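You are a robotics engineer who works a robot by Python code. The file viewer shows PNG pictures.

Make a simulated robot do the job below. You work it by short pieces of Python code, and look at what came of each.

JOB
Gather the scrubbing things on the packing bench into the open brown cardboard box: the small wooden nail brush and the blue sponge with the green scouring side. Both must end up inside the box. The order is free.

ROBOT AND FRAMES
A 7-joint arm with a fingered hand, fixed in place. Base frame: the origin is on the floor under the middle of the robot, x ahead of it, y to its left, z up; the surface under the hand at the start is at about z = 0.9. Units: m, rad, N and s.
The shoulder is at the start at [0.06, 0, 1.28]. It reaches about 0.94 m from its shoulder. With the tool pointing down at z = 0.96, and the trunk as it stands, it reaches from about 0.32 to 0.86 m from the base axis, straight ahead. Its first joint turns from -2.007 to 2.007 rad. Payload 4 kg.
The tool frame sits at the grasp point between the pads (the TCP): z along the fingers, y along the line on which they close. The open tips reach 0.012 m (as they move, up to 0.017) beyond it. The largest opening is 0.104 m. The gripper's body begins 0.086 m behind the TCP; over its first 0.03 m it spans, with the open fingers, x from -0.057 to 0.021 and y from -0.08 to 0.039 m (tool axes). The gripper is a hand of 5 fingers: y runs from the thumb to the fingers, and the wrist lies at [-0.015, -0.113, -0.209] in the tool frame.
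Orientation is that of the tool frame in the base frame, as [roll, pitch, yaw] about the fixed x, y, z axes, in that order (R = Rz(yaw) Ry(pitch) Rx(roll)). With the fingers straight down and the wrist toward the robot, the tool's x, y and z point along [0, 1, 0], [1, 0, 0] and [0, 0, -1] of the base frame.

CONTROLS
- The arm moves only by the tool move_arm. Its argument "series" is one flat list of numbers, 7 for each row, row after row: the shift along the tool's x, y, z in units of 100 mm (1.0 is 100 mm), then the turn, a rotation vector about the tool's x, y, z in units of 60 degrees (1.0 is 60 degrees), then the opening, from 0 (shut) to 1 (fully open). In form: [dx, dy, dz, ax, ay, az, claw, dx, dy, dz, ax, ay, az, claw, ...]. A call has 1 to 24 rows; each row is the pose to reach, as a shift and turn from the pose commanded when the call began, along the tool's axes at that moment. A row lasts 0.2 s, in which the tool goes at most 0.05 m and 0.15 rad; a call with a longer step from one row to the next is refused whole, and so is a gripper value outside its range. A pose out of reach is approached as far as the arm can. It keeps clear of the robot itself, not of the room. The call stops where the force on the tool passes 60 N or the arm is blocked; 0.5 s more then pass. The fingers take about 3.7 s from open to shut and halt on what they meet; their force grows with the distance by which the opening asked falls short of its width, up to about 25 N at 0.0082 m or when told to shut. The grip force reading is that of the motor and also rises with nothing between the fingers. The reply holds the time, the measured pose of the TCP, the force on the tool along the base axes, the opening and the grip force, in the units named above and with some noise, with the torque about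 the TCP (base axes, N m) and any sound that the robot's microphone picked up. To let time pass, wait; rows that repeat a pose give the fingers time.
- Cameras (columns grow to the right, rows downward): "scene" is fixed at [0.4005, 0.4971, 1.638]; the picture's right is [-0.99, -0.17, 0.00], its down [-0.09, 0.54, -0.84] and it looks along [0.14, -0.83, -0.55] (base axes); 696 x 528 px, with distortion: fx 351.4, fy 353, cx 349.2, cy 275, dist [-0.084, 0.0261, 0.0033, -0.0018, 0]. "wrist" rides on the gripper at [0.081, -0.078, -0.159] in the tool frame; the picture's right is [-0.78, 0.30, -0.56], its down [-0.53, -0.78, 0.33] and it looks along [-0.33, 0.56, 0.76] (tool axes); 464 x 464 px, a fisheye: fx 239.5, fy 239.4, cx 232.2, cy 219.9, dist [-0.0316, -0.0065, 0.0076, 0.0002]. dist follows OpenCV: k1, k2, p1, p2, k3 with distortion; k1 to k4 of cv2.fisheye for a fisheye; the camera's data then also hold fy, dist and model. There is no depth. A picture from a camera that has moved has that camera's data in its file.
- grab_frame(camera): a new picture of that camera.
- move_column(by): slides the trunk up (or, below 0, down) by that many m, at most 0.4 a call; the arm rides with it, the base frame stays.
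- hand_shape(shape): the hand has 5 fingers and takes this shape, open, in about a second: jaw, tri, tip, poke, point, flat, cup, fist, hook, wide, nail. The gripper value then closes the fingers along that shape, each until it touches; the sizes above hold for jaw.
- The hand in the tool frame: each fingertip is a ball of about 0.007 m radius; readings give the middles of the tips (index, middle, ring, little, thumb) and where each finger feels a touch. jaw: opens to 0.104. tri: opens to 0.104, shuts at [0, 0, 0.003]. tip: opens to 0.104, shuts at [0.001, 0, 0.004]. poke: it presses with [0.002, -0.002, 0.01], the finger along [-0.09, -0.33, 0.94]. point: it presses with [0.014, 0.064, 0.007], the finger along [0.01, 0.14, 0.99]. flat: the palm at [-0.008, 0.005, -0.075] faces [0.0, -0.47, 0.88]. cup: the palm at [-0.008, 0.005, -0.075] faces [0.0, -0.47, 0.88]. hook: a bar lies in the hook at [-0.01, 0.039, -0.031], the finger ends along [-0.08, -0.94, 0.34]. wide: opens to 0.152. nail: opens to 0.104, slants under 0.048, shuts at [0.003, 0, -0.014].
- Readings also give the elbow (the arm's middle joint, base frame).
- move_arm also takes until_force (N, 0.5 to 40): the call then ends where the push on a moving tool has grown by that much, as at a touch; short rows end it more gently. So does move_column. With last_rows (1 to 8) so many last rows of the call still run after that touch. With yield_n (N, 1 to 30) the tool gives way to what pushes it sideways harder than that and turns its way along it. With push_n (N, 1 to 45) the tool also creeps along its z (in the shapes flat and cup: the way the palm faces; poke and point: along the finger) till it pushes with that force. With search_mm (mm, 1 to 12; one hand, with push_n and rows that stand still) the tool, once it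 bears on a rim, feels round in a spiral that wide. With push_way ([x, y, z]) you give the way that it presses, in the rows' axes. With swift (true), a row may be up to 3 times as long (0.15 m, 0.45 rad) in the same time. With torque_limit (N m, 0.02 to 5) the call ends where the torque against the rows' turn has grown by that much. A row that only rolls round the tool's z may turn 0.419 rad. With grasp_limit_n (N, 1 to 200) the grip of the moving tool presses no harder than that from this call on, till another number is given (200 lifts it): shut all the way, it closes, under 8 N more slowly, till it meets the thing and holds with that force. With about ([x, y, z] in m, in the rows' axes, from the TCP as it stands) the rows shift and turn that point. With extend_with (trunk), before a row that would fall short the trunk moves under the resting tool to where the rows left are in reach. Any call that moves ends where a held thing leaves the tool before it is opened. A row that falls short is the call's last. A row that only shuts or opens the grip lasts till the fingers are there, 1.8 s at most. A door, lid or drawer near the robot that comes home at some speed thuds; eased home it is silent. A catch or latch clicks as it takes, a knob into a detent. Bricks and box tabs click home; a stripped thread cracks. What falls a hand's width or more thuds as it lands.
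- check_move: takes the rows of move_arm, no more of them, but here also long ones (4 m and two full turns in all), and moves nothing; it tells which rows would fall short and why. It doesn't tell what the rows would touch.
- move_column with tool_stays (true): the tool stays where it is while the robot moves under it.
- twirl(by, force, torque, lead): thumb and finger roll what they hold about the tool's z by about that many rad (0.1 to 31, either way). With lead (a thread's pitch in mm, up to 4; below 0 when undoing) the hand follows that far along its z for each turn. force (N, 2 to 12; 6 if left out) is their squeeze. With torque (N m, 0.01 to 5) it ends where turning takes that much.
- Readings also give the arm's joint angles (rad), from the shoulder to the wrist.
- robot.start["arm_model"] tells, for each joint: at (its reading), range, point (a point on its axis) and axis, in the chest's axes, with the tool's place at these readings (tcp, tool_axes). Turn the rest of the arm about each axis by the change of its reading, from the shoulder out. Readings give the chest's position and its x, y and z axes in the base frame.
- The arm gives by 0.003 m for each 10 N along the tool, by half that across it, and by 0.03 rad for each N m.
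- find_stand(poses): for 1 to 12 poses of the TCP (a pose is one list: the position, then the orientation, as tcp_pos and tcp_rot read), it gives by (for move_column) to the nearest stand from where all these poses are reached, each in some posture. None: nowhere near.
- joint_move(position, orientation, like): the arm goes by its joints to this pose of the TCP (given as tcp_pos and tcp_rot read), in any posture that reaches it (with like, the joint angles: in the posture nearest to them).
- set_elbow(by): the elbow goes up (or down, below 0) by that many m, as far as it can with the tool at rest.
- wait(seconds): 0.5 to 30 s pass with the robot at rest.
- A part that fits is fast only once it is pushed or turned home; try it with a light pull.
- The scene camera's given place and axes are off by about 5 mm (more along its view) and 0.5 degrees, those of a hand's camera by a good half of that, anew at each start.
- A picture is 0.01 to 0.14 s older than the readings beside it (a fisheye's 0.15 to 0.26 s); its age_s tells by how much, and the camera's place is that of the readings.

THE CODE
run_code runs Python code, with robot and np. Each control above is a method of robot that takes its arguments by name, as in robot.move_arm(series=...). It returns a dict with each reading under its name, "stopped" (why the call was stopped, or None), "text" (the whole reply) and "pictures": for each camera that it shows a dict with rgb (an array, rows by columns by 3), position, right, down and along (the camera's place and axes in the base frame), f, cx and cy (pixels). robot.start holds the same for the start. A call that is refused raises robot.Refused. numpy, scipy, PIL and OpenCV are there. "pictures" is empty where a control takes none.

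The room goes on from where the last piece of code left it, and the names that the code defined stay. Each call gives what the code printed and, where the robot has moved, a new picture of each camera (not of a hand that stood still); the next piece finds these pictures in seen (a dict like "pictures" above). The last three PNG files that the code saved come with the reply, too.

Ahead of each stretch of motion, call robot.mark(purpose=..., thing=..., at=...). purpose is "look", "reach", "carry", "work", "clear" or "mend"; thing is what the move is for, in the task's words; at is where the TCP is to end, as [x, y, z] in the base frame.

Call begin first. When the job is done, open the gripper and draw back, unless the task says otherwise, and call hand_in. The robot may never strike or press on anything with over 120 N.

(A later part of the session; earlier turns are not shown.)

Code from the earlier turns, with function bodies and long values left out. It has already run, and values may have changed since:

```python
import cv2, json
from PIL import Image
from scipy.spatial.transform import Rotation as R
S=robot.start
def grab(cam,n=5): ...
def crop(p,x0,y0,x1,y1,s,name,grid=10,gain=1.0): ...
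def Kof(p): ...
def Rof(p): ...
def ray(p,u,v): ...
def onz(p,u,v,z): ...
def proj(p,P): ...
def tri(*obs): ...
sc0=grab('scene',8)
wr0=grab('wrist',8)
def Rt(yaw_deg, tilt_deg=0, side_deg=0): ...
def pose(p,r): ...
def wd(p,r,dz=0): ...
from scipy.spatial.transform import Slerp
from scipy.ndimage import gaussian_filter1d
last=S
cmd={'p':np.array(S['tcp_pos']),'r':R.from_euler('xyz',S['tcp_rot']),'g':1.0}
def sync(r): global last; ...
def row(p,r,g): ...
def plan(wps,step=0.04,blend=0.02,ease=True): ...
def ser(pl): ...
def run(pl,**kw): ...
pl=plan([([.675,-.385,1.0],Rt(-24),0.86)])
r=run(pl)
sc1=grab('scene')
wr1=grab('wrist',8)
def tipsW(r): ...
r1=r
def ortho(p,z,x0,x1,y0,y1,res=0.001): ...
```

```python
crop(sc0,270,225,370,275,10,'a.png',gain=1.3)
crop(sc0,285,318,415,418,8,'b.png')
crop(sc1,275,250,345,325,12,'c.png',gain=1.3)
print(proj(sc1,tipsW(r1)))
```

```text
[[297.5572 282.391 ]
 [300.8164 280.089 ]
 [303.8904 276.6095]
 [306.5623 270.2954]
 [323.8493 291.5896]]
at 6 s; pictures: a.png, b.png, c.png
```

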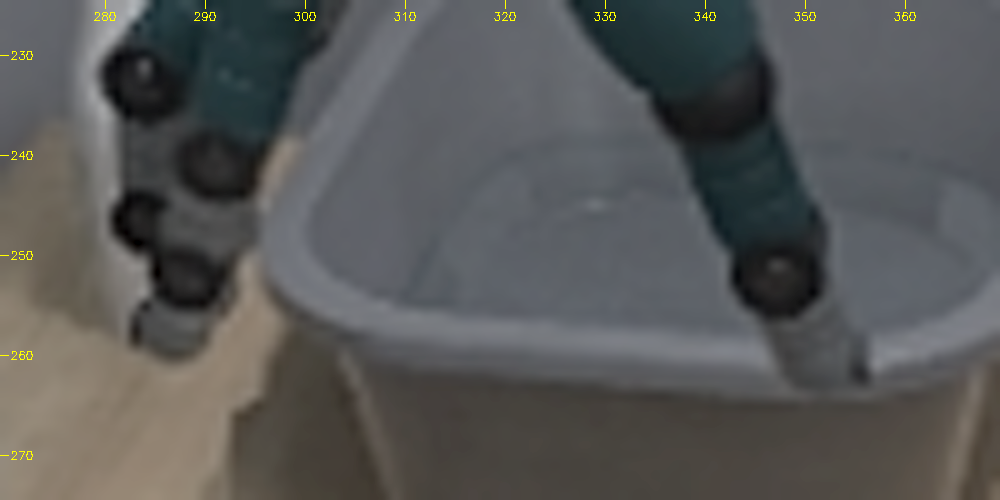

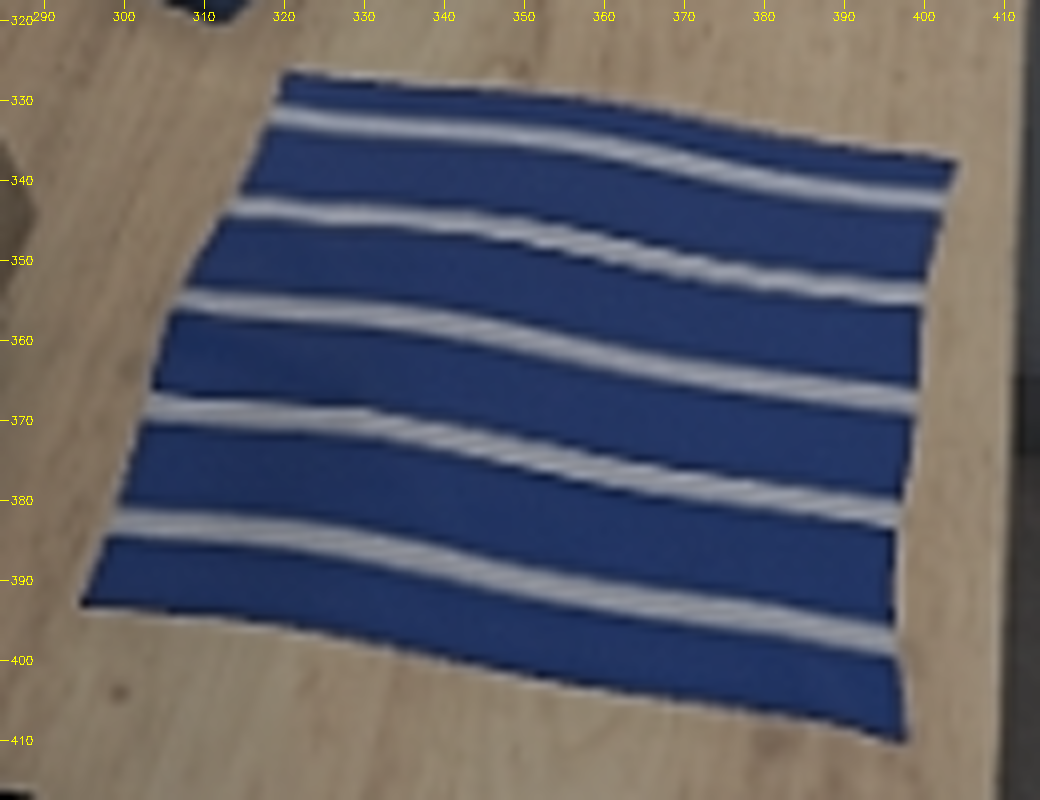

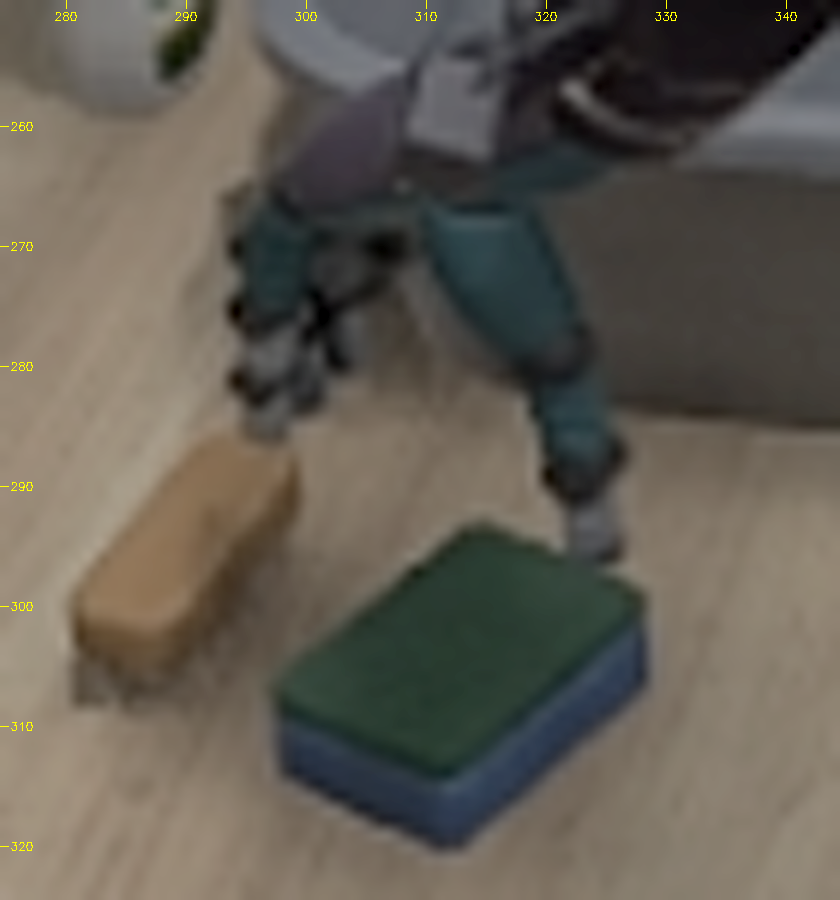

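```python
from scipy.optimize import least_squares
def adj(p,d):
    q=dict(p); M=Rof(p); q['position']=np.array(p['position'])+M@d[:3]; M=M@R.from_rotvec(d[3:6]).as_matrix()
    q['right'],q['down'],q['along']=M.T; return q
flat=[{'s':(294.5,393.4),'w0':(153.7,264.4)},{'s':(398,410.4),'w0':(109,357.3)},{'s':(404.5,337.5),'w0':(202,391.6)},{'s':(319.8,326.3),'w1':(126.3,311.8)},
{'s':(318.6,332),'w1':(103.2,310)},{'s':(313.5,343.2),'w0':(212.8,296.7),'w1':(56.7,300)},{'s':(306.7,354.8),'w0':(198.3,286.7),'w1':(14.5,284.3)},
{'s':(302.8,368.3),'w0':(182,279.2)},{'s':(298.6,382.7),'w0':(165.4,271)},{'s':(396.4,397.8),'w0':(123.7,361.3)},{'s':(396.8,381.8),'w0':(143.2,368.8)},{'s':(399,367.6),'w0':(161.4,376.8)},{'s':(400,354.3),'w0':(179,382.3)},{'s':(402.6,342.6),'w0':(195,388.6)},{'s':(299.4,404.1),'w0':(140.3,265.6)}]
free={'spA':{'s':(296.8,307),'w1':(179,229.3)},'spB':{'s':(311.5,313.3),'w1':(152,283)},'spD':{'s':(314.2,292.8),'w1':(245.7,269.5)},
'NL':{'s':(186,357),'w0':(200,164.5)},'NR':{'s':(259.5,368),'w0':(167.5,220)},'FR':{'s':(279,326),'w0':(222.5,254)},'floorFL':{'s':(223.3,349.8),'w0':(220,211)}}
known=[('s',tipsW(S)[0],(286.8,257)),('s',tipsW(S)[4],(351.8,259.8)),('s',tipsW(r1)[0],(296.6,284.4)),('s',tipsW(r1)[4],(323.8,294)),('w1',tipsW(r1)[0],(239,212)),('w1',tipsW(r1)[1],(253,221.7)),('w1',tipsW(r1)[2],(267.5,229.3))]
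def cams(x): return {'s':adj(sc0,x[:6]),'w0':adj(wr0,x[6:12]+x[12:18]),'w1':adj(wr1,x[6:12]+x[18:24])}
def res(x):
    C=cams(x); o=list(x[:24]/np.r_[[.005,.005,.008],[.008]*3,[.003]*3,[.005]*3,[.0007]*3,[.002]*3,[.0007]*3,[.002]*3]); k=25
    for f in flat:
        for c,uv in f.items(): o+=list((proj(C[c],[x[k],x[k+1],x[24]])[0]-uv)/.4)
        k+=2
    for f in free.values():
        for c,uv in f.items(): o+=list((proj(C[c],x[k:k+3])[0]-uv)/1.)
        k+=3
    for c,Pk,uv in known: o+=list((proj(C[c],Pk)[0]-uv)/.8)
    return np.array(o)
x0=np.r_[np.zeros(24),.9,np.ravel([onz(sc0,*f['s'],.9)[:2] for f in flat]),np.ravel([onz(sc0,*f['s'],.95) for f in free.values()])]
so=least_squares(res,x0); X=so.x; sd=np.sqrt(np.diag(np.linalg.inv(so.jac.T@so.jac)))
print(so.cost,X[:12],'cloth z',X[24],sd[24]); k=25+2*len(flat)
for i,n in enumerate(free): print(n,X[k+3*i:k+3*i+3])
C=cams(X)
for z in (.925,.93):
    A,B,D=[onz(C['w1'],*q,z) for q in [(179,229.3),(152,283),(245.7,269.5)]]
    print(z,'c',(B+D)/2,np.linalg.norm(A-B),np.linalg.norm(A-D),np.degrees(np.arctan2(*(A-B)[1::-1])),np.degrees(np.arctan2(*(A-D)[1::-1])))
    print(' brush',[onz(C['w1'],*q,z) for q in [(201,181),(192,203),(240,198),(232,218)]])
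    print(' brush s',[onz(C['s'],*q,z) for q in [(279.7,300.5),(288.3,302.3),(300.2,286.8),(292,285)]])
print('FL',onz(C['s'],215,319,1.016))
```

```text
6.396600692401694 [ 0.0019 -0.0021  0.0068  0.0037 -0.001   0.0045 -0.0008  0.0015  0.0004
 -0.0009  0.0014 -0.0007] cloth z 0.9019904374106212 0.0022764959522292563
spA [ 0.7231 -0.3686  0.9306]
spB [ 0.6631 -0.3403  0.9345]
spD [ 0.6866 -0.4563  0.9281]
NL [ 0.8857 -0.0238  1.0236]
NR [ 0.6992 -0.0224  1.0255]
FR [ 0.7031 -0.1712  1.0224]
floorFL [ 0.8829 -0.1648  0.9103]
0.925 c [ 0.6758 -0.4008  0.925 ] 0.06736829036804462 0.09583052965542296 -24.47705578183222 66.56935813120339
 brush [array([ 0.7947, -0.397 ,  0.925 ]), array([ 0.761 , -0.3857,  0.925 ]), array([ 0.7851, -0.4565,  0.925 ]), array([ 0.7527, -0.4418,  0.925 ])]
 brush s [array([ 0.7909, -0.3993,  0.925 ]), array([ 0.7591, -0.3945,  0.925 ]), array([ 0.7453, -0.4879,  0.925 ]), array([ 0.7775, -0.494 ,  0.925 ])]
0.93 c [ 0.6749 -0.3982  0.93  ] 0.06591835289464631 0.09376801218193645 -24.477055781832274 66.56935813120337
 brush [array([ 0.7912, -0.3945,  0.93  ]), array([ 0.7583, -0.3835,  0.93  ]), array([ 0.7819, -0.4528,  0.93  ]), array([ 0.7502, -0.4384,  0.93  ])]
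 brush s [array([ 0.7881, -0.393 ,  0.93  ]), array([ 0.7566, -0.3883,  0.93  ]), array([ 0.7429, -0.481 ,  0.93  ]), array([ 0.7748, -0.487 ,  0.93  ])]
FL [ 0.8904 -0.1755  1.016 ]
at 6 s; pictures: none, as the robot has not moved
```

```python
def ony(p,u,v,y):
    o,d=ray(p,u,v); return o+d*(y-o[1])/d[1]
for q in [(340,210),(345,225),(347,206),(355,199),(280,232),(293,213),(300,203),(335,180),(378,180)]:
    print(q,ony(C['s'],*q,-.045)-S['tcp_pos'])
Rs=Rt(-24); ps=np.array([.6745,-.398,.919])+Rs.apply([.008,0,0])
robot.mark(purpose='reach',thing='blue sponge with the green scouring side',at=[float(v) for v in ps])
pl=plan([(ps+[0,0,.035],Rs,.86),(ps,Rs,.86)],step=.022,blend=.008)
r=run(pl)
wr2=grab('wrist')
crop(wr2,130,140,350,360,4,'a.png',gain=1.2)
if r['stopped'] is None and np.linalg.norm(r['contact_force'])<2.5:
    r=run([(ps,Rs,0.0)]*2,grasp_limit_n=9)
```

```text
(340, 210) [-0.0402 -0.      0.0921]
(345, 225) [-0.0484 -0.      0.0655]
(347, 206) [-0.0521 -0.      0.0999]
(355, 199) [-0.0653 -0.      0.1127]
(280, 232) [ 0.0694 -0.      0.0436]
(293, 213) [ 0.0418 -0.      0.0815]
(300, 203) [ 0.0279 -0.      0.1003]
(335, 180) [-0.0331 -0.      0.1426]
(378, 180) [-0.1015 -0.      0.1461]
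time_s: 7.7
tcp_pos: [0.6769, -0.3899, 0.9204]
tcp_rot: [3.138, 0.0, 1.149]
contact_force: [-0.3, -0.6, 0.0]
torque: [0.0, 0.04, -0.01]
grip_width: 0.088
finger_force: 0.0
shape: jaw
fingertips: [[0.005, 0.0519, 0.0046], [-0.0109, 0.0515, 0.0043], [-0.0272, 0.0516, -0.0004], [-0.0431, 0.052, -0.0165], [0.0001, -0.0514, 0.003]]
joint angles: [0.567, 1.079, -0.101, 0.986, 0.429, 0.464, -0.487]
elbow: [0.3202, -0.166, 1.2966]
joints allow a turn about the tool's z of: [1.396, -0.873]
trunk travel left (down, up): [-0.71, 0.28]
chest position: [0.0019, -0.0013, 1.1307]
chest axes: [[1.0, 0.0, -0.0019], [0.0, 1.0, 0.0007], [0.0019, -0.0007, 1.0]]
time_s: 8.7
tcp_pos: [0.6778, -0.3903, 0.9182]
tcp_rot: [-3.137, 0.003, 1.154]
contact_force: [0.3, 0.9, 1.1]
torque: [-0.02, -0.03, 0.03]
grip_width: 0.0629
finger_force: 0.0
shape: jaw
fingertips: [[0.0059, 0.0394, 0.004], [-0.0108, 0.0387, 0.0033], [-0.0269, 0.0391, -0.0003], [-0.0419, 0.0393, -0.0122], [-0.0001, -0.0394, 0.0026]]
joint angles: [0.564, 1.091, -0.106, 0.967, 0.424, 0.48, -0.483]
elbow: [0.3242, -0.1659, 1.2915]
joints allow a turn about the tool's z of: [1.396, -0.873]
trunk travel left (down, up): [-0.71, 0.28]
chest position: [0.0019, -0.0013, 1.1307]
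chest axes: [[1.0, 0.0, -0.002], [0.0, 1.0, 0.0007], [0.002, -0.0007, 1.0]]
at 9 s; pictures: scene, wrist, a.png
```

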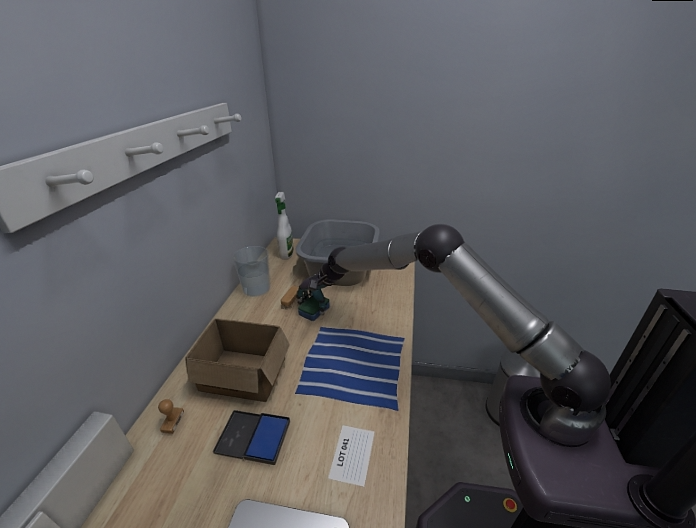

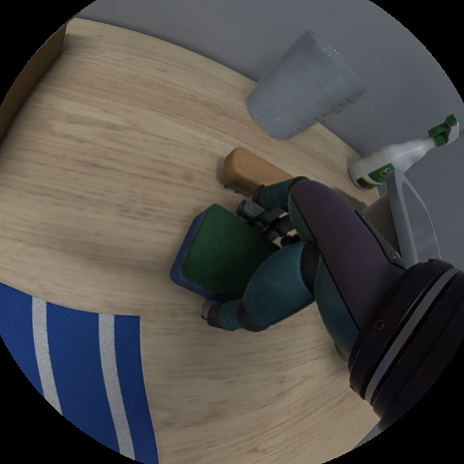

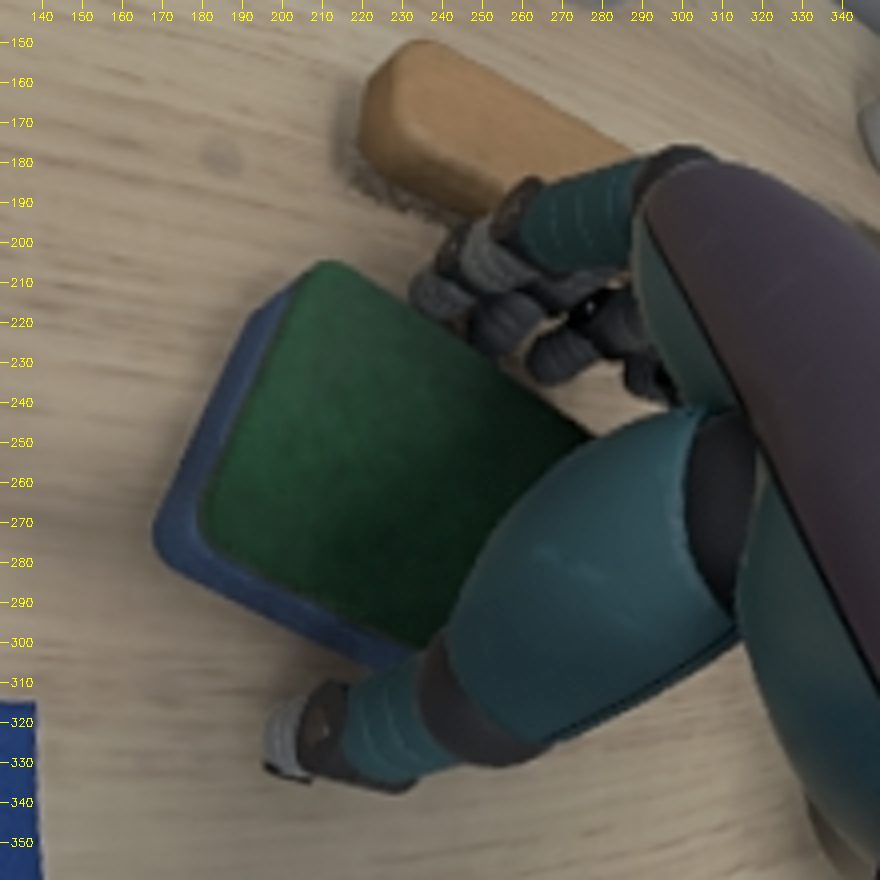

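```python
def grip(g,n=1,**kw):
    r=robot.move_arm(series=[0,0,0,0,0,0,float(g)]*n,**kw); cmd['g']=g; sync(r); print(r['text']); return r
r=grip(0.0)
wr3=grab('wrist')
crop(wr3,130,140,350,360,4,'a.png',gain=1.2)
```

```text
time_s: 12.5
tcp_pos: [0.6773, -0.3917, 0.9187]
tcp_rot: [-3.137, 0.003, 1.154]
contact_force: [-0.1, 0.8, 1.2]
mean force: [-0.16, 0.42, 1.08]
torque: [0.02, 0.0, -0.04]
grip_width: 0.0109
finger_force: 9.1
shape: jaw
fingertips: [[0.0062, 0.0017, 0.004], [-0.0119, 0.001, 0.0043], [-0.0283, 0.0018, 0.0011], [-0.0433, 0.0026, -0.0117], [0.0031, -0.0382, 0.0031]]
joint angles: [0.564, 1.091, -0.108, 0.963, 0.424, 0.483, -0.483]
elbow: [0.3217, -0.1627, 1.2904]
joints allow a turn about the tool's z of: [1.396, -0.873]
trunk travel left (down, up): [-0.71, 0.28]
chest position: [0.0017, -0.0011, 1.1307]
chest axes: [[1.0, 0.0, -0.0018], [0.0, 1.0, 0.0006], [0.0018, -0.0006, 1.0]]
at 13 s; pictures: scene, wrist, a.png
```

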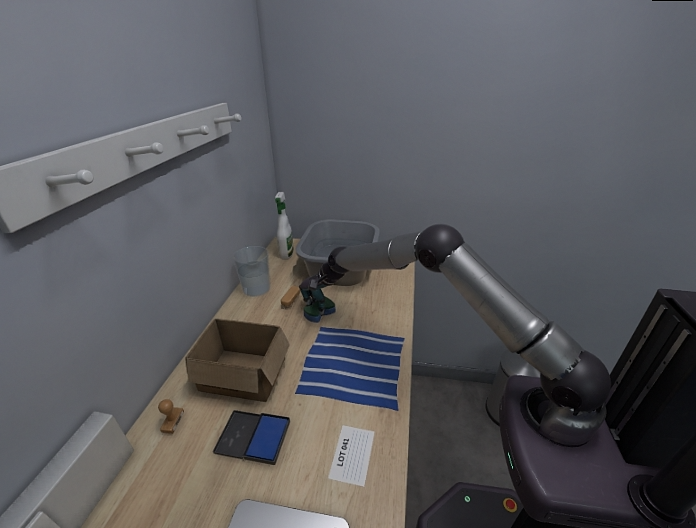

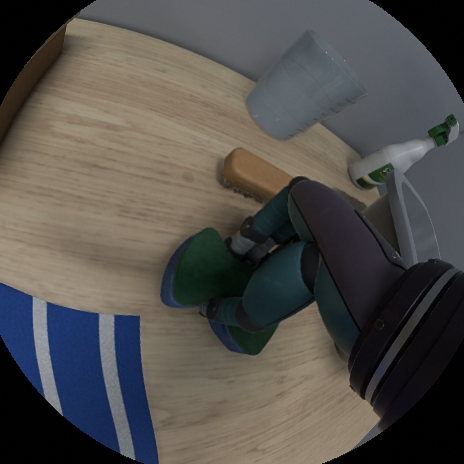

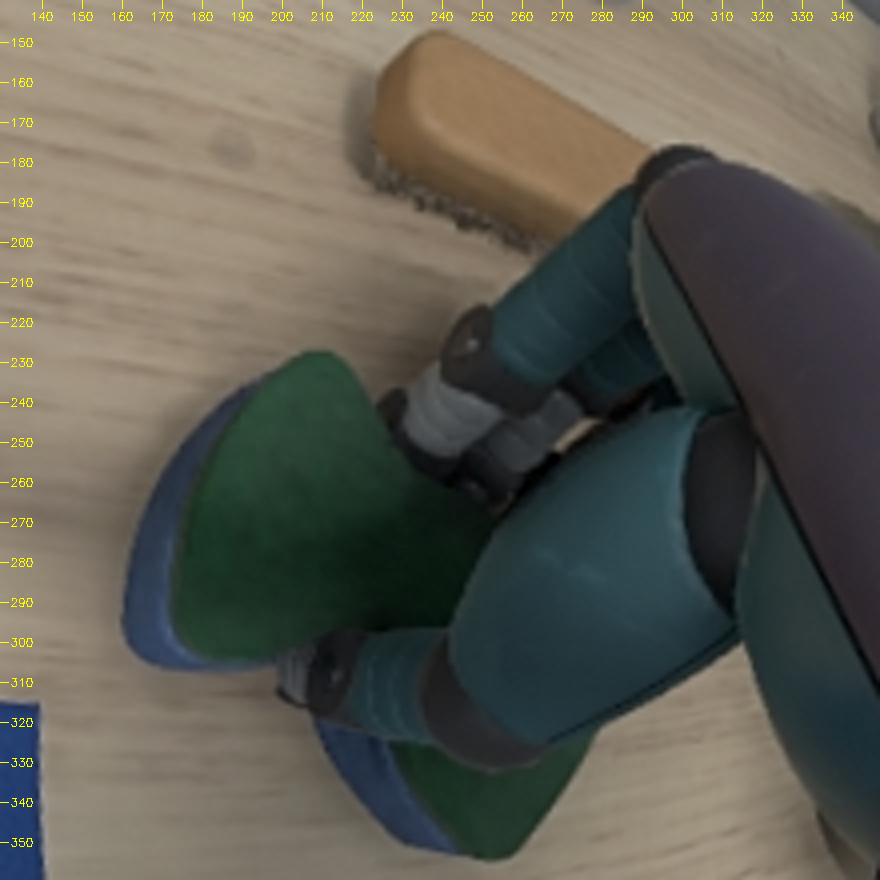

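```python
robot.mark(purpose='carry',thing='blue sponge with the green scouring side',at=[.778,-.085,.926])
pl=plan([(cmd['p']+[0,0,.06],Rs,0),([.705,-.31,1.08],Rt(-16),0),([.778,-.10,1.085],Rt(0),0),([.778,-.086,1.07],Rt(0),0)],step=.034,blend=.02)
print(len(pl),robot.check_move(series=ser(pl))['text'])
r=run(pl); r4=r
wr4=grab('wrist',8); sc4=grab('scene')
crop(wr4,60,60,400,420,3,'a.png',gain=1.4,grid=20)
crop(sc4,170,260,330,415,6,'b.png',gain=1.3)
```

```text
15 every row is in reach
fingertips at the last pose, as now bent (base frame): [[0.78, -0.079, 1.065], [0.779, -0.097, 1.064], [0.78, -0.113, 1.068], [0.781, -0.128, 1.081], [0.74, -0.082, 1.066]]
time_s: 16.5
tcp_pos: [0.7785, -0.0835, 1.069]
tcp_rot: [3.139, 0.002, 1.572]
contact_force: [0.7, 0.6, -1.1]
torque: [-0.02, -0.04, -0.05]
grip_width: 0.0086
finger_force: 9.1
shape: jaw
fingertips: [[0.0062, 0.0017, 0.004], [-0.0119, 0.001, 0.0043], [-0.0283, 0.0018, 0.0011], [-0.0432, 0.0023, -0.0123], [0.0029, -0.0358, 0.0026]]
joint angles: [0.105, 0.878, -0.127, 0.913, 0.288, 0.724, -0.307]
elbow: [0.3278, -0.0275, 1.3523]
joints allow a turn about the tool's z of: [1.396, -0.873]
trunk travel left (down, up): [-0.71, 0.28]
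chest position: [0.0014, 0.0008, 1.129]
chest axes: [[1.0, 0.0, -0.0022], [0.0, 1.0, -0.0003], [0.0022, 0.0003, 1.0]]
at 17 s; pictures: scene, wrist, a.png, b.png
```

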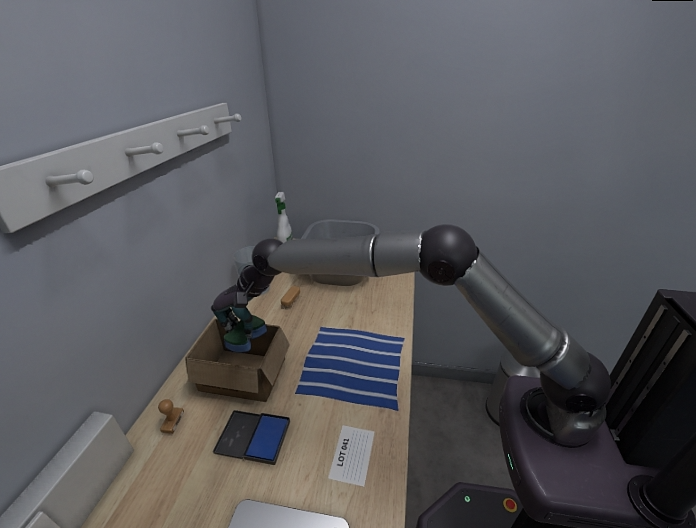

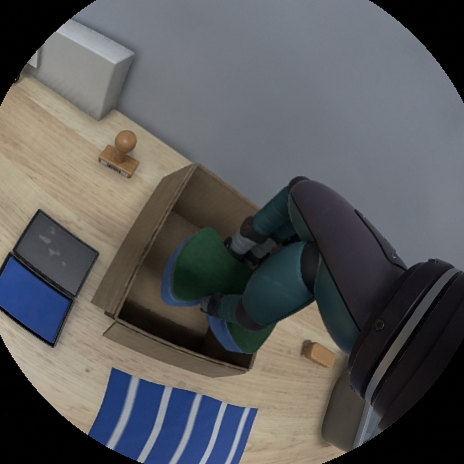

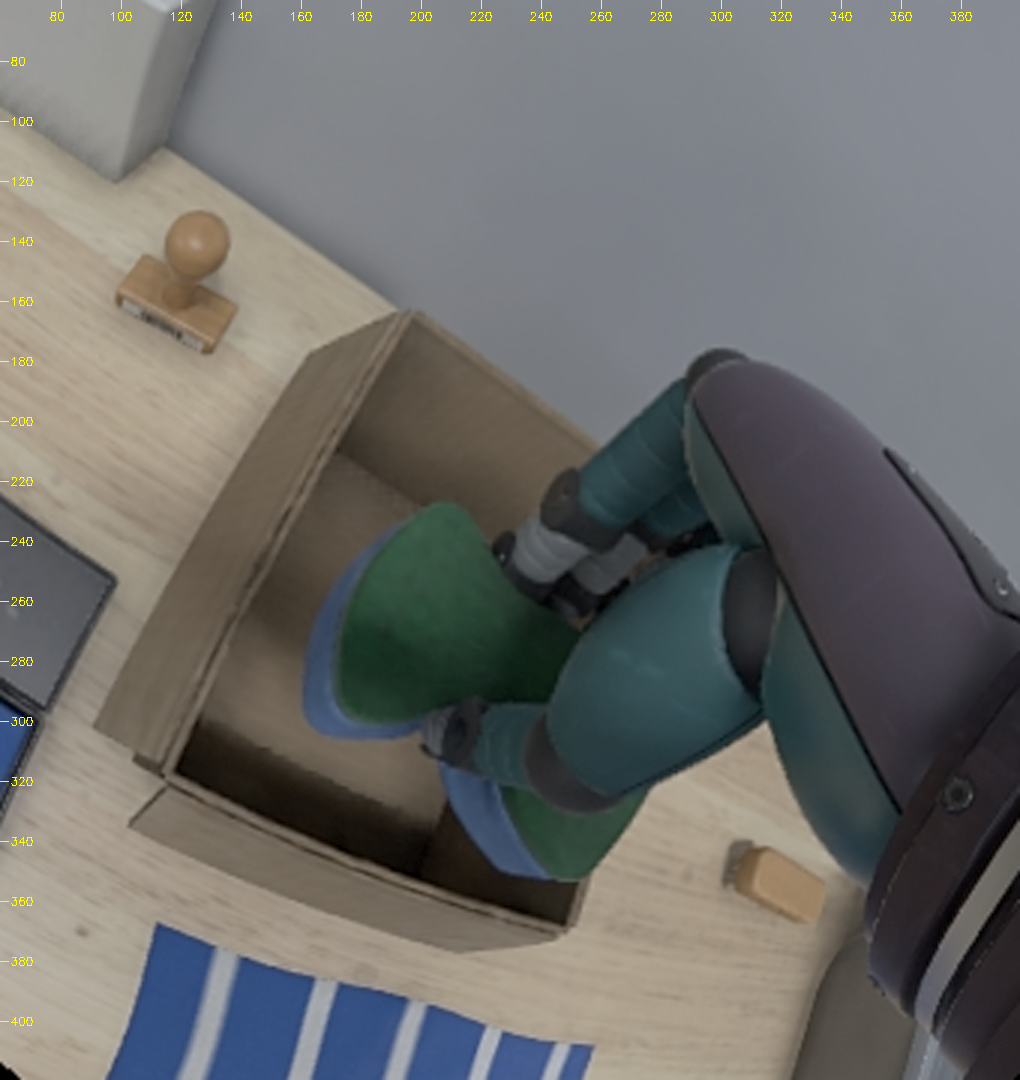

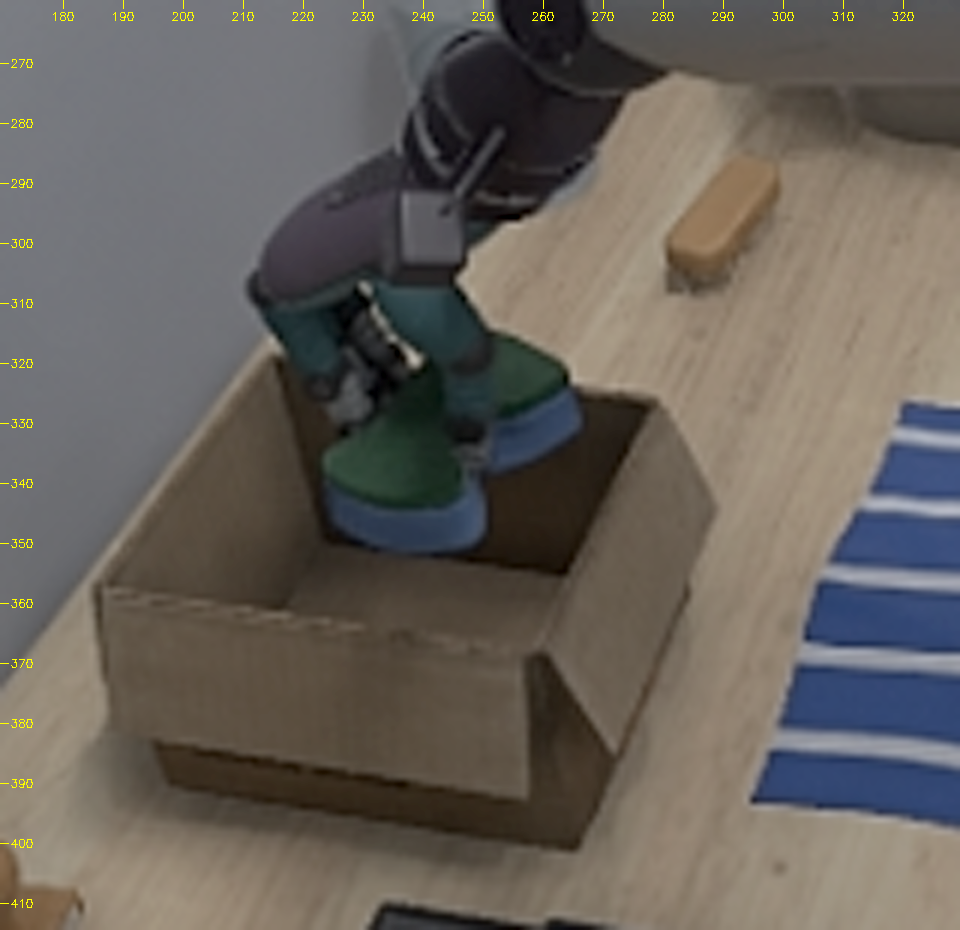

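```python
cw=lambda p: adj(p,X[6:12]); cs=C['s']
w4=cw(wr4)
for n,a,b in [('NL',(187,357),(198,165.5)),('NR',(258.8,367.3),(118,316)),('FR',(277.3,326.7),(248,367.5)),]:
    print(n,tri((cs,*a),(w4,*b)))
print('floor',onz(w4,172.5,209.5,.904),onz(w4,199,352,.904))
print('sponge outline top',np.array([onz(w4,*q,1.081) for q in [(208,227),(185,248),(173,275),(176,298),(190,301),(250,353),(240,348),(265,340),(275,323)]]))
print('sponge outline bottom',np.array([onz(cs,*q,1.051) for q in [(225,346),(237,351.5),(249,349),(266.5,330)]]))
```

```text
NL (array([ 0.8883, -0.0289,  1.0191]), [0.0002861319277080751, 0.0002861319277082759])
NR (array([ 0.7033, -0.0283,  1.0194]), [0.00042154103151051067, 0.0004215410315104257])
FR (array([ 0.7033, -0.1638,  1.0275]), [0.0013257355984417074, 0.0013257355984416554])
floor [ 0.8874 -0.0441  0.904 ] [ 0.7058 -0.1703  0.904 ]
sponge outline top [[ 0.7883 -0.0506  1.081 ]
 [ 0.7641 -0.0413  1.081 ]
 [ 0.7429 -0.0414  1.081 ]
 [ 0.7299 -0.0494  1.081 ]
 [ 0.7324 -0.0591  1.081 ]
 [ 0.7135 -0.1192  1.081 ]
 [ 0.7148 -0.1088  1.081 ]
 [ 0.7275 -0.1301  1.081 ]
 [ 0.7443 -0.1358  1.081 ]]
sponge outline bottom [[ 0.7916 -0.0505  1.051 ]
 [ 0.7556 -0.0387  1.051 ]
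 [ 0.7312 -0.0512  1.051 ]
 [ 0.7142 -0.1206  1.051 ]]
at 17 s; pictures: none, as the robot has not moved
```

```python
robot.mark(purpose='carry',thing='blue sponge with the green scouring side',at=[.779,-.091,.924])
pl=plan([([.781,-.091,1.04],Rt(0),0),([.779,-.091,.924],Rt(0),0)],step=.022,blend=.008)
r=run(pl)
wr5=grab('wrist')
crop(wr5,0,40,400,460,2.5,'a.png',gain=1.7,grid=20)
```

```text
time_s: 18.9
tcp_pos: [0.7789, -0.0915, 0.9263]
tcp_rot: [3.141, 0.002, 1.571]
contact_force: [0.4, -1.0, 1.3]
torque: [0.01, 0.1, 0.02]
grip_width: 0.0086
finger_force: 9.1
shape: jaw
fingertips: [[0.0062, 0.0017, 0.004], [-0.0119, 0.001, 0.0043], [-0.0283, 0.0018, 0.0011], [-0.0432, 0.0023, -0.0123], [0.0032, -0.0347, 0.003]]
joint angles: [0.154, 1.058, -0.047, 1.007, 0.316, 0.454, -0.403]
elbow: [0.3604, -0.0495, 1.3033]
joints allow a turn about the tool's z of: [1.396, -0.873]
trunk travel left (down, up): [-0.71, 0.28]
chest position: [0.0012, 0.0007, 1.1291]
chest axes: [[1.0, 0.0, -0.0021], [0.0, 1.0, -0.0002], [0.0021, 0.0002, 1.0]]
at 19 s; pictures: scene, wrist, a.png
```

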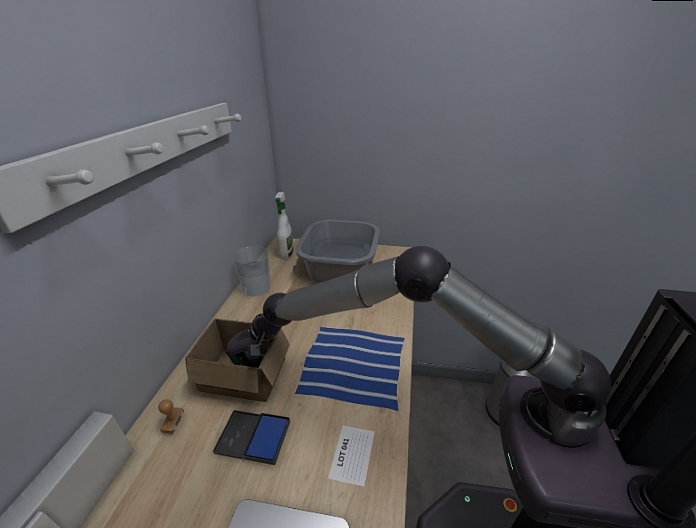

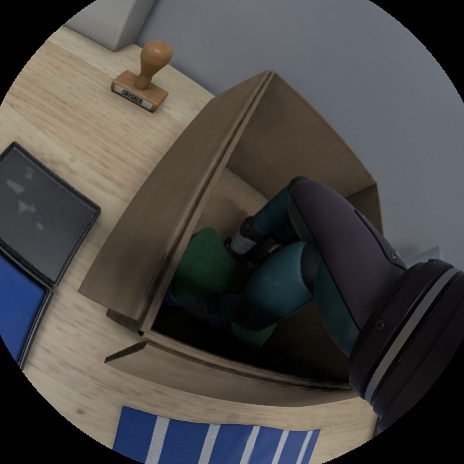

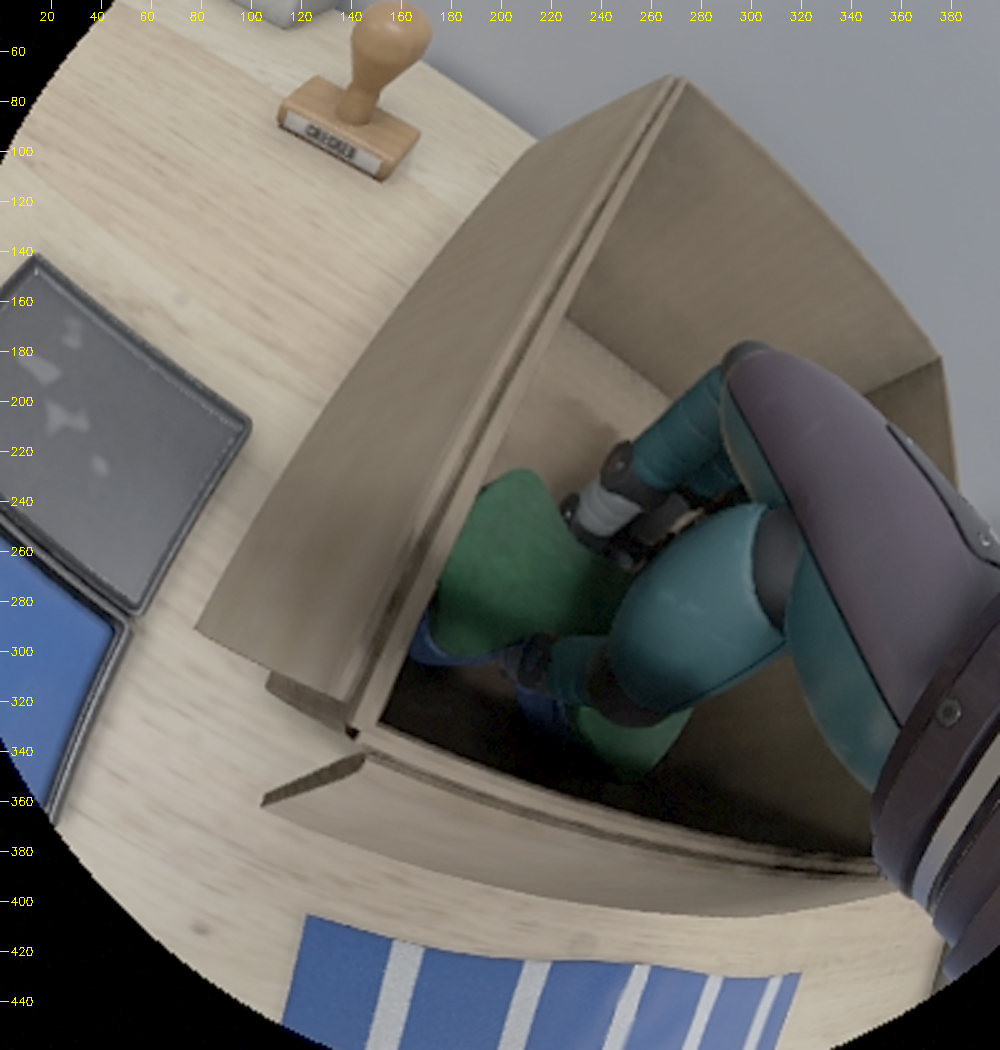

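```python
robot.mark(purpose='clear',thing='blue sponge with the green scouring side',at=[.779,-.091,1.07])
r=grip(0.8,2)
wr6=grab('wrist',8)
crop(wr6,130,140,350,380,4,'a.png',gain=1.9,grid=20)
crop(wr3,205,135,305,215,10,'b.png',gain=1.2)
crop(wr4,290,325,350,380,14,'c.png',gain=1.2)
```

```text
time_s: 20.1
tcp_pos: [0.7809, -0.0912, 0.9255]
tcp_rot: [3.141, 0.002, 1.571]
contact_force: [-0.7, -0.5, -0.2]
mean force: [-0.21, 0.32, 0.85]
torque: [0.01, 0.0, -0.01]
grip_width: 0.0846
finger_force: 0.1
shape: jaw
fingertips: [[0.0058, 0.0486, 0.0042], [-0.0105, 0.0485, 0.0042], [-0.0266, 0.0494, 0.0003], [-0.0423, 0.0474, -0.014], [0.0, -0.0503, 0.0025]]
joint angles: [0.154, 1.058, -0.045, 1.007, 0.316, 0.452, -0.403]
elbow: [0.3604, -0.0495, 1.3033]
joints allow a turn about the tool's z of: [1.396, -0.873]
trunk travel left (down, up): [-0.71, 0.28]
chest position: [0.0015, 0.0007, 1.129]
chest axes: [[1.0, 0.0, -0.0023], [0.0, 1.0, -0.0003], [0.0023, 0.0003, 1.0]]
at 20 s; pictures: scene, wrist, a.png, b.png, c.png
```

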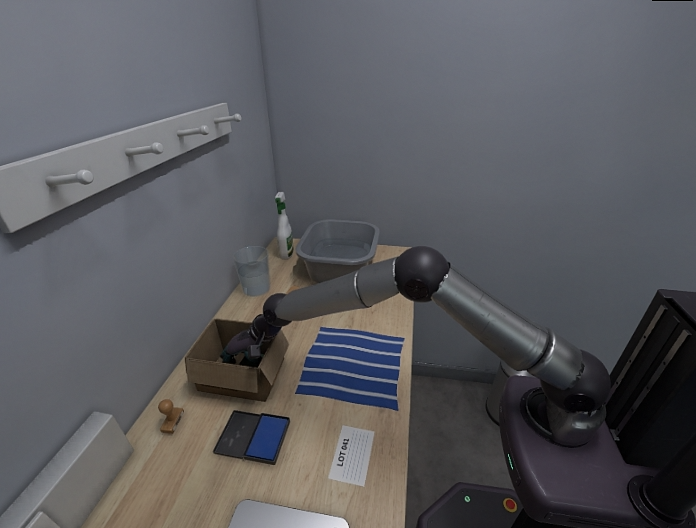

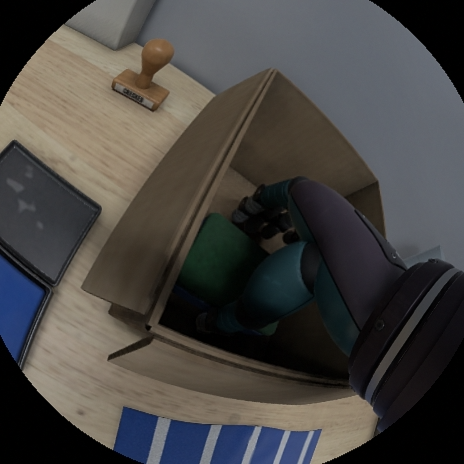

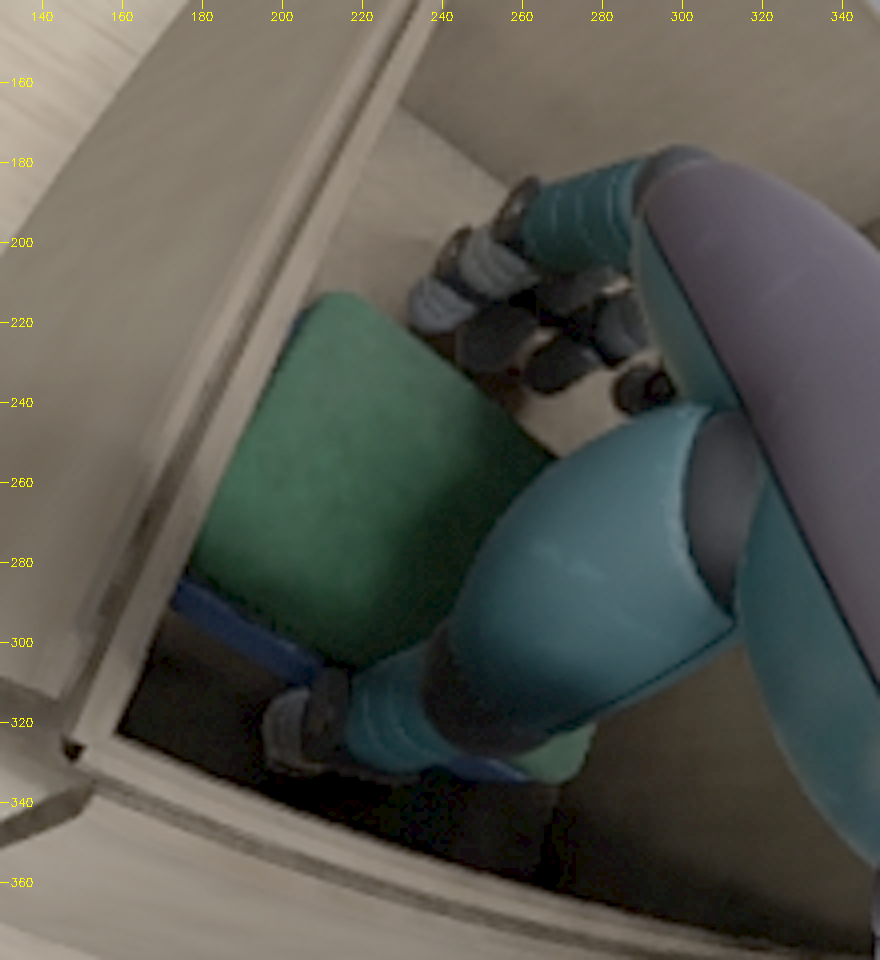

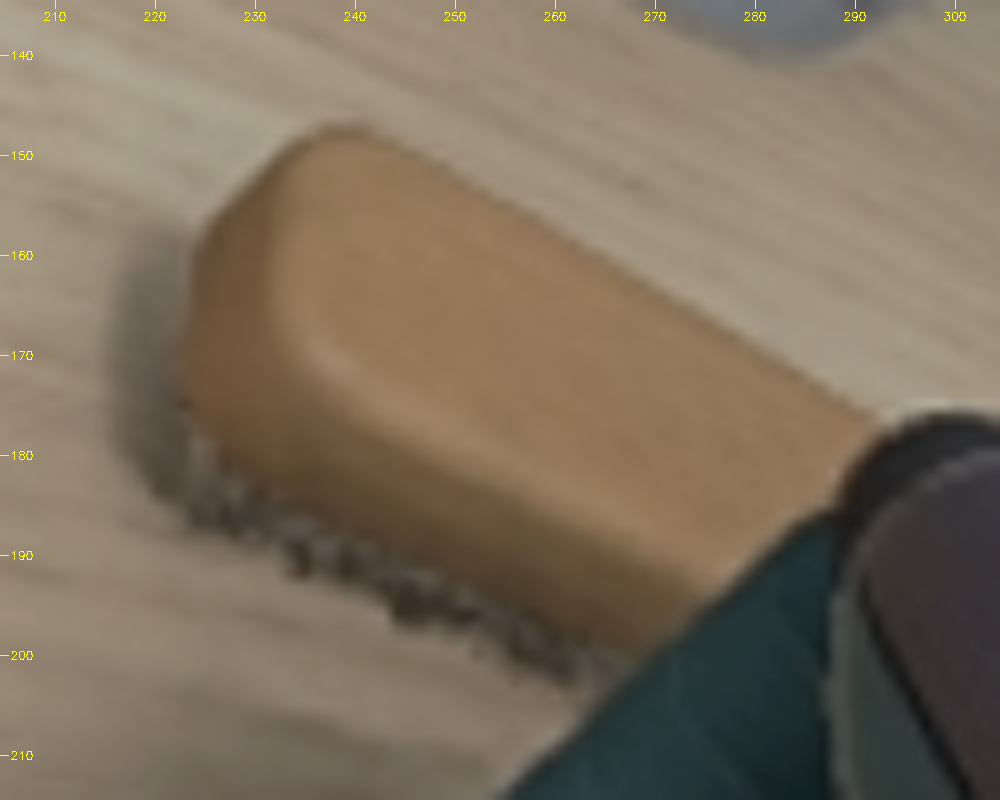

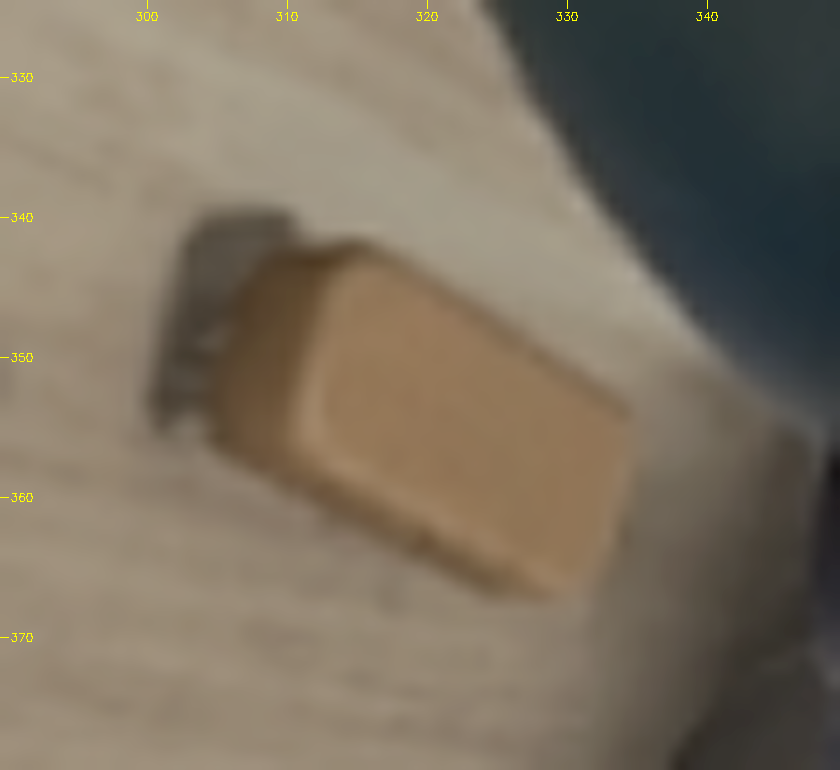

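```python
w3=cw(wr3);w1=C['w1'];w6=cw(wr6)
from scipy.spatial import ConvexHull
def brushpts(x):
    cx,cy,h,L,Wd,zt,zb=x; rr=.009; e=.003; out=[]
    for z,ins in [(zt,e),(zt-.3*e,.3*e),(zt-e,0),(zb+e,0),(zb+.3*e,.3*e),(zb,e)]:
        for k,(sx,sy) in enumerate([(1,1),(-1,1),(-1,-1),(1,-1)]):
            for a in np.linspace(0,np.pi/2,7)+k*np.pi/2:
                out.append([sx*(Wd/2-rr)+(rr-ins)*np.cos(a),sy*(L/2-rr)+(rr-ins)*np.sin(a),z])
    return R.from_euler('z',h).apply(out)+[cx,cy,0]
sil=[(w3,[(238,146.8),(248,150.5),(265,160.3),(290,175),(230,151.8),(224,160),(223,172),(228,182),(240,188),(255,194.5),(267,199.7)]),
(w4,[(314.5,341.6),(324,347),(334.3,354),(334,361),(330,367.2),(324,367),(314,361.8),(305,356),(305.5,349),(309,343)]),
(w1,[(203,183),(220,189),(238,197),(194,190),(190,202),(196,211.5),(215,219.5),(243,230)]),
(cs,[(280.5,300),(286,292.5),(292,286),(298,286.3),(299.6,290),(294,298.5),(288,305.5)])]
def rb(x):
    B=brushpts(x);o=[]
    for p,uv in sil:
        eq=ConvexHull(proj(p,B)).equations
        o+=list((np.array(uv)@eq[:,:2].T+eq[:,2]).max(1))
    return np.array(o)
sb=least_squares(rb,[.765,-.436,-.15,.09,.034,.932,.915],x_scale=[1,1,10,1,1,1,1]); print(sb.x,np.degrees(sb.x[2]),np.abs(sb.fun).max())
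print('sponge in box',np.array([onz(w6,*q,.935) for q in [(214,210),(265,253),(178,281),(212,303),(274,337)]]))
print('rim',np.array([onz(w6,*q,1.021) for q in [(159,323),(277,71),(377,181),(330,373)]]))
bc=np.r_[sb.x[:2],.922]; bl=R.from_euler('z',sb.x[2]).apply([0,1,0])
for yaw,t,s in [(-9,8,-5),(-9,10,-5),(-9,10,-8),(-9,8,-10),(-9,12,-6),(-9,14,-4),(-12,10,-6),(-9,6,-12)]:
    rr=Rt(yaw,t,s);p=bc+bl*.008
    print(yaw,t,s,round(wd(p,rr,-.15),4),robot.check_move(series=ser([([.779,-.091,1.07],Rt(0),.8),([.73,-.35,1.07],rr,.6),(p+[-.01,.005,.06],rr,.6),(p,rr,.6)]))['text'])
```

```text
[ 0.764  -0.4326 -0.1589  0.0916  0.0339  0.9353  0.9147] -9.10288127711121 1.533239929351538
sponge in box [[ 0.8067 -0.0604  0.935 ]
 [ 0.7997 -0.118   0.935 ]
 [ 0.7427 -0.0572  0.935 ]
 [ 0.7399 -0.0862  0.935 ]
 [ 0.7345 -0.151   0.935 ]]
rim [[ 0.7051 -0.0309  1.021 ]
 [ 0.8912 -0.0304  1.021 ]
 [ 0.89   -0.1752  1.021 ]
 [ 0.7066 -0.1117  1.021 ]]
-9 8 -5 0.6933 every row is in reach
fingertips at the last pose, as now bent (base frame): [[0.811, -0.429, 0.923], [0.808, -0.445, 0.924], [0.805, -0.46, 0.929], [0.799, -0.474, 0.944], [0.714, -0.418, 0.91]]
-9 10 -5 0.6875 every row is in reach
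fingertips at the last pose, as now bent (base frame): [[0.811, -0.429, 0.924], [0.807, -0.445, 0.925], [0.805, -0.46, 0.931], [0.798, -0.474, 0.946], [0.714, -0.418, 0.909]]
-9 10 -8 0.6828 every row is in reach
fingertips at the last pose, as now bent (base frame): [[0.811, -0.429, 0.924], [0.807, -0.445, 0.926], [0.805, -0.46, 0.932], [0.798, -0.473, 0.948], [0.714, -0.418, 0.909]]
-9 8 -10 0.6856 every row is in reach
fingertips at the last pose, as now bent (base frame): [[0.811, -0.429, 0.922], [0.807, -0.445, 0.925], [0.805, -0.46, 0.931], [0.799, -0.472, 0.948], [0.713, -0.418, 0.91]]
-9 12 -6 0.6803 every row is in reach
fingertips at the last pose, as now bent (base frame): [[0.811, -0.429, 0.926], [0.807, -0.445, 0.927], [0.804, -0.46, 0.933], [0.797, -0.473, 0.948], [0.714, -0.418, 0.907]]
-9 14 -4 0.6783 every row is in reach
fingertips at the last pose, as now bent (base frame): [[0.811, -0.429, 0.928], [0.807, -0.444, 0.929], [0.804, -0.46, 0.934], [0.796, -0.474, 0.948], [0.715, -0.418, 0.905]]
-12 10 -6 0.683 every row is in reach
fingertips at the last pose, as now bent (base frame): [[0.811, -0.432, 0.924], [0.806, -0.447, 0.926], [0.803, -0.462, 0.931], [0.795, -0.475, 0.946], [0.714, -0.416, 0.909]]
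-9 6 -12 0.6887 every row is in reach
fingertips at the last pose, as now bent (base frame): [[0.811, -0.43, 0.92], [0.807, -0.445, 0.923], [0.805, -0.459, 0.931], [0.8, -0.471, 0.947], [0.713, -0.418, 0.912]]
at 20 s; pictures: scene, wrist
```

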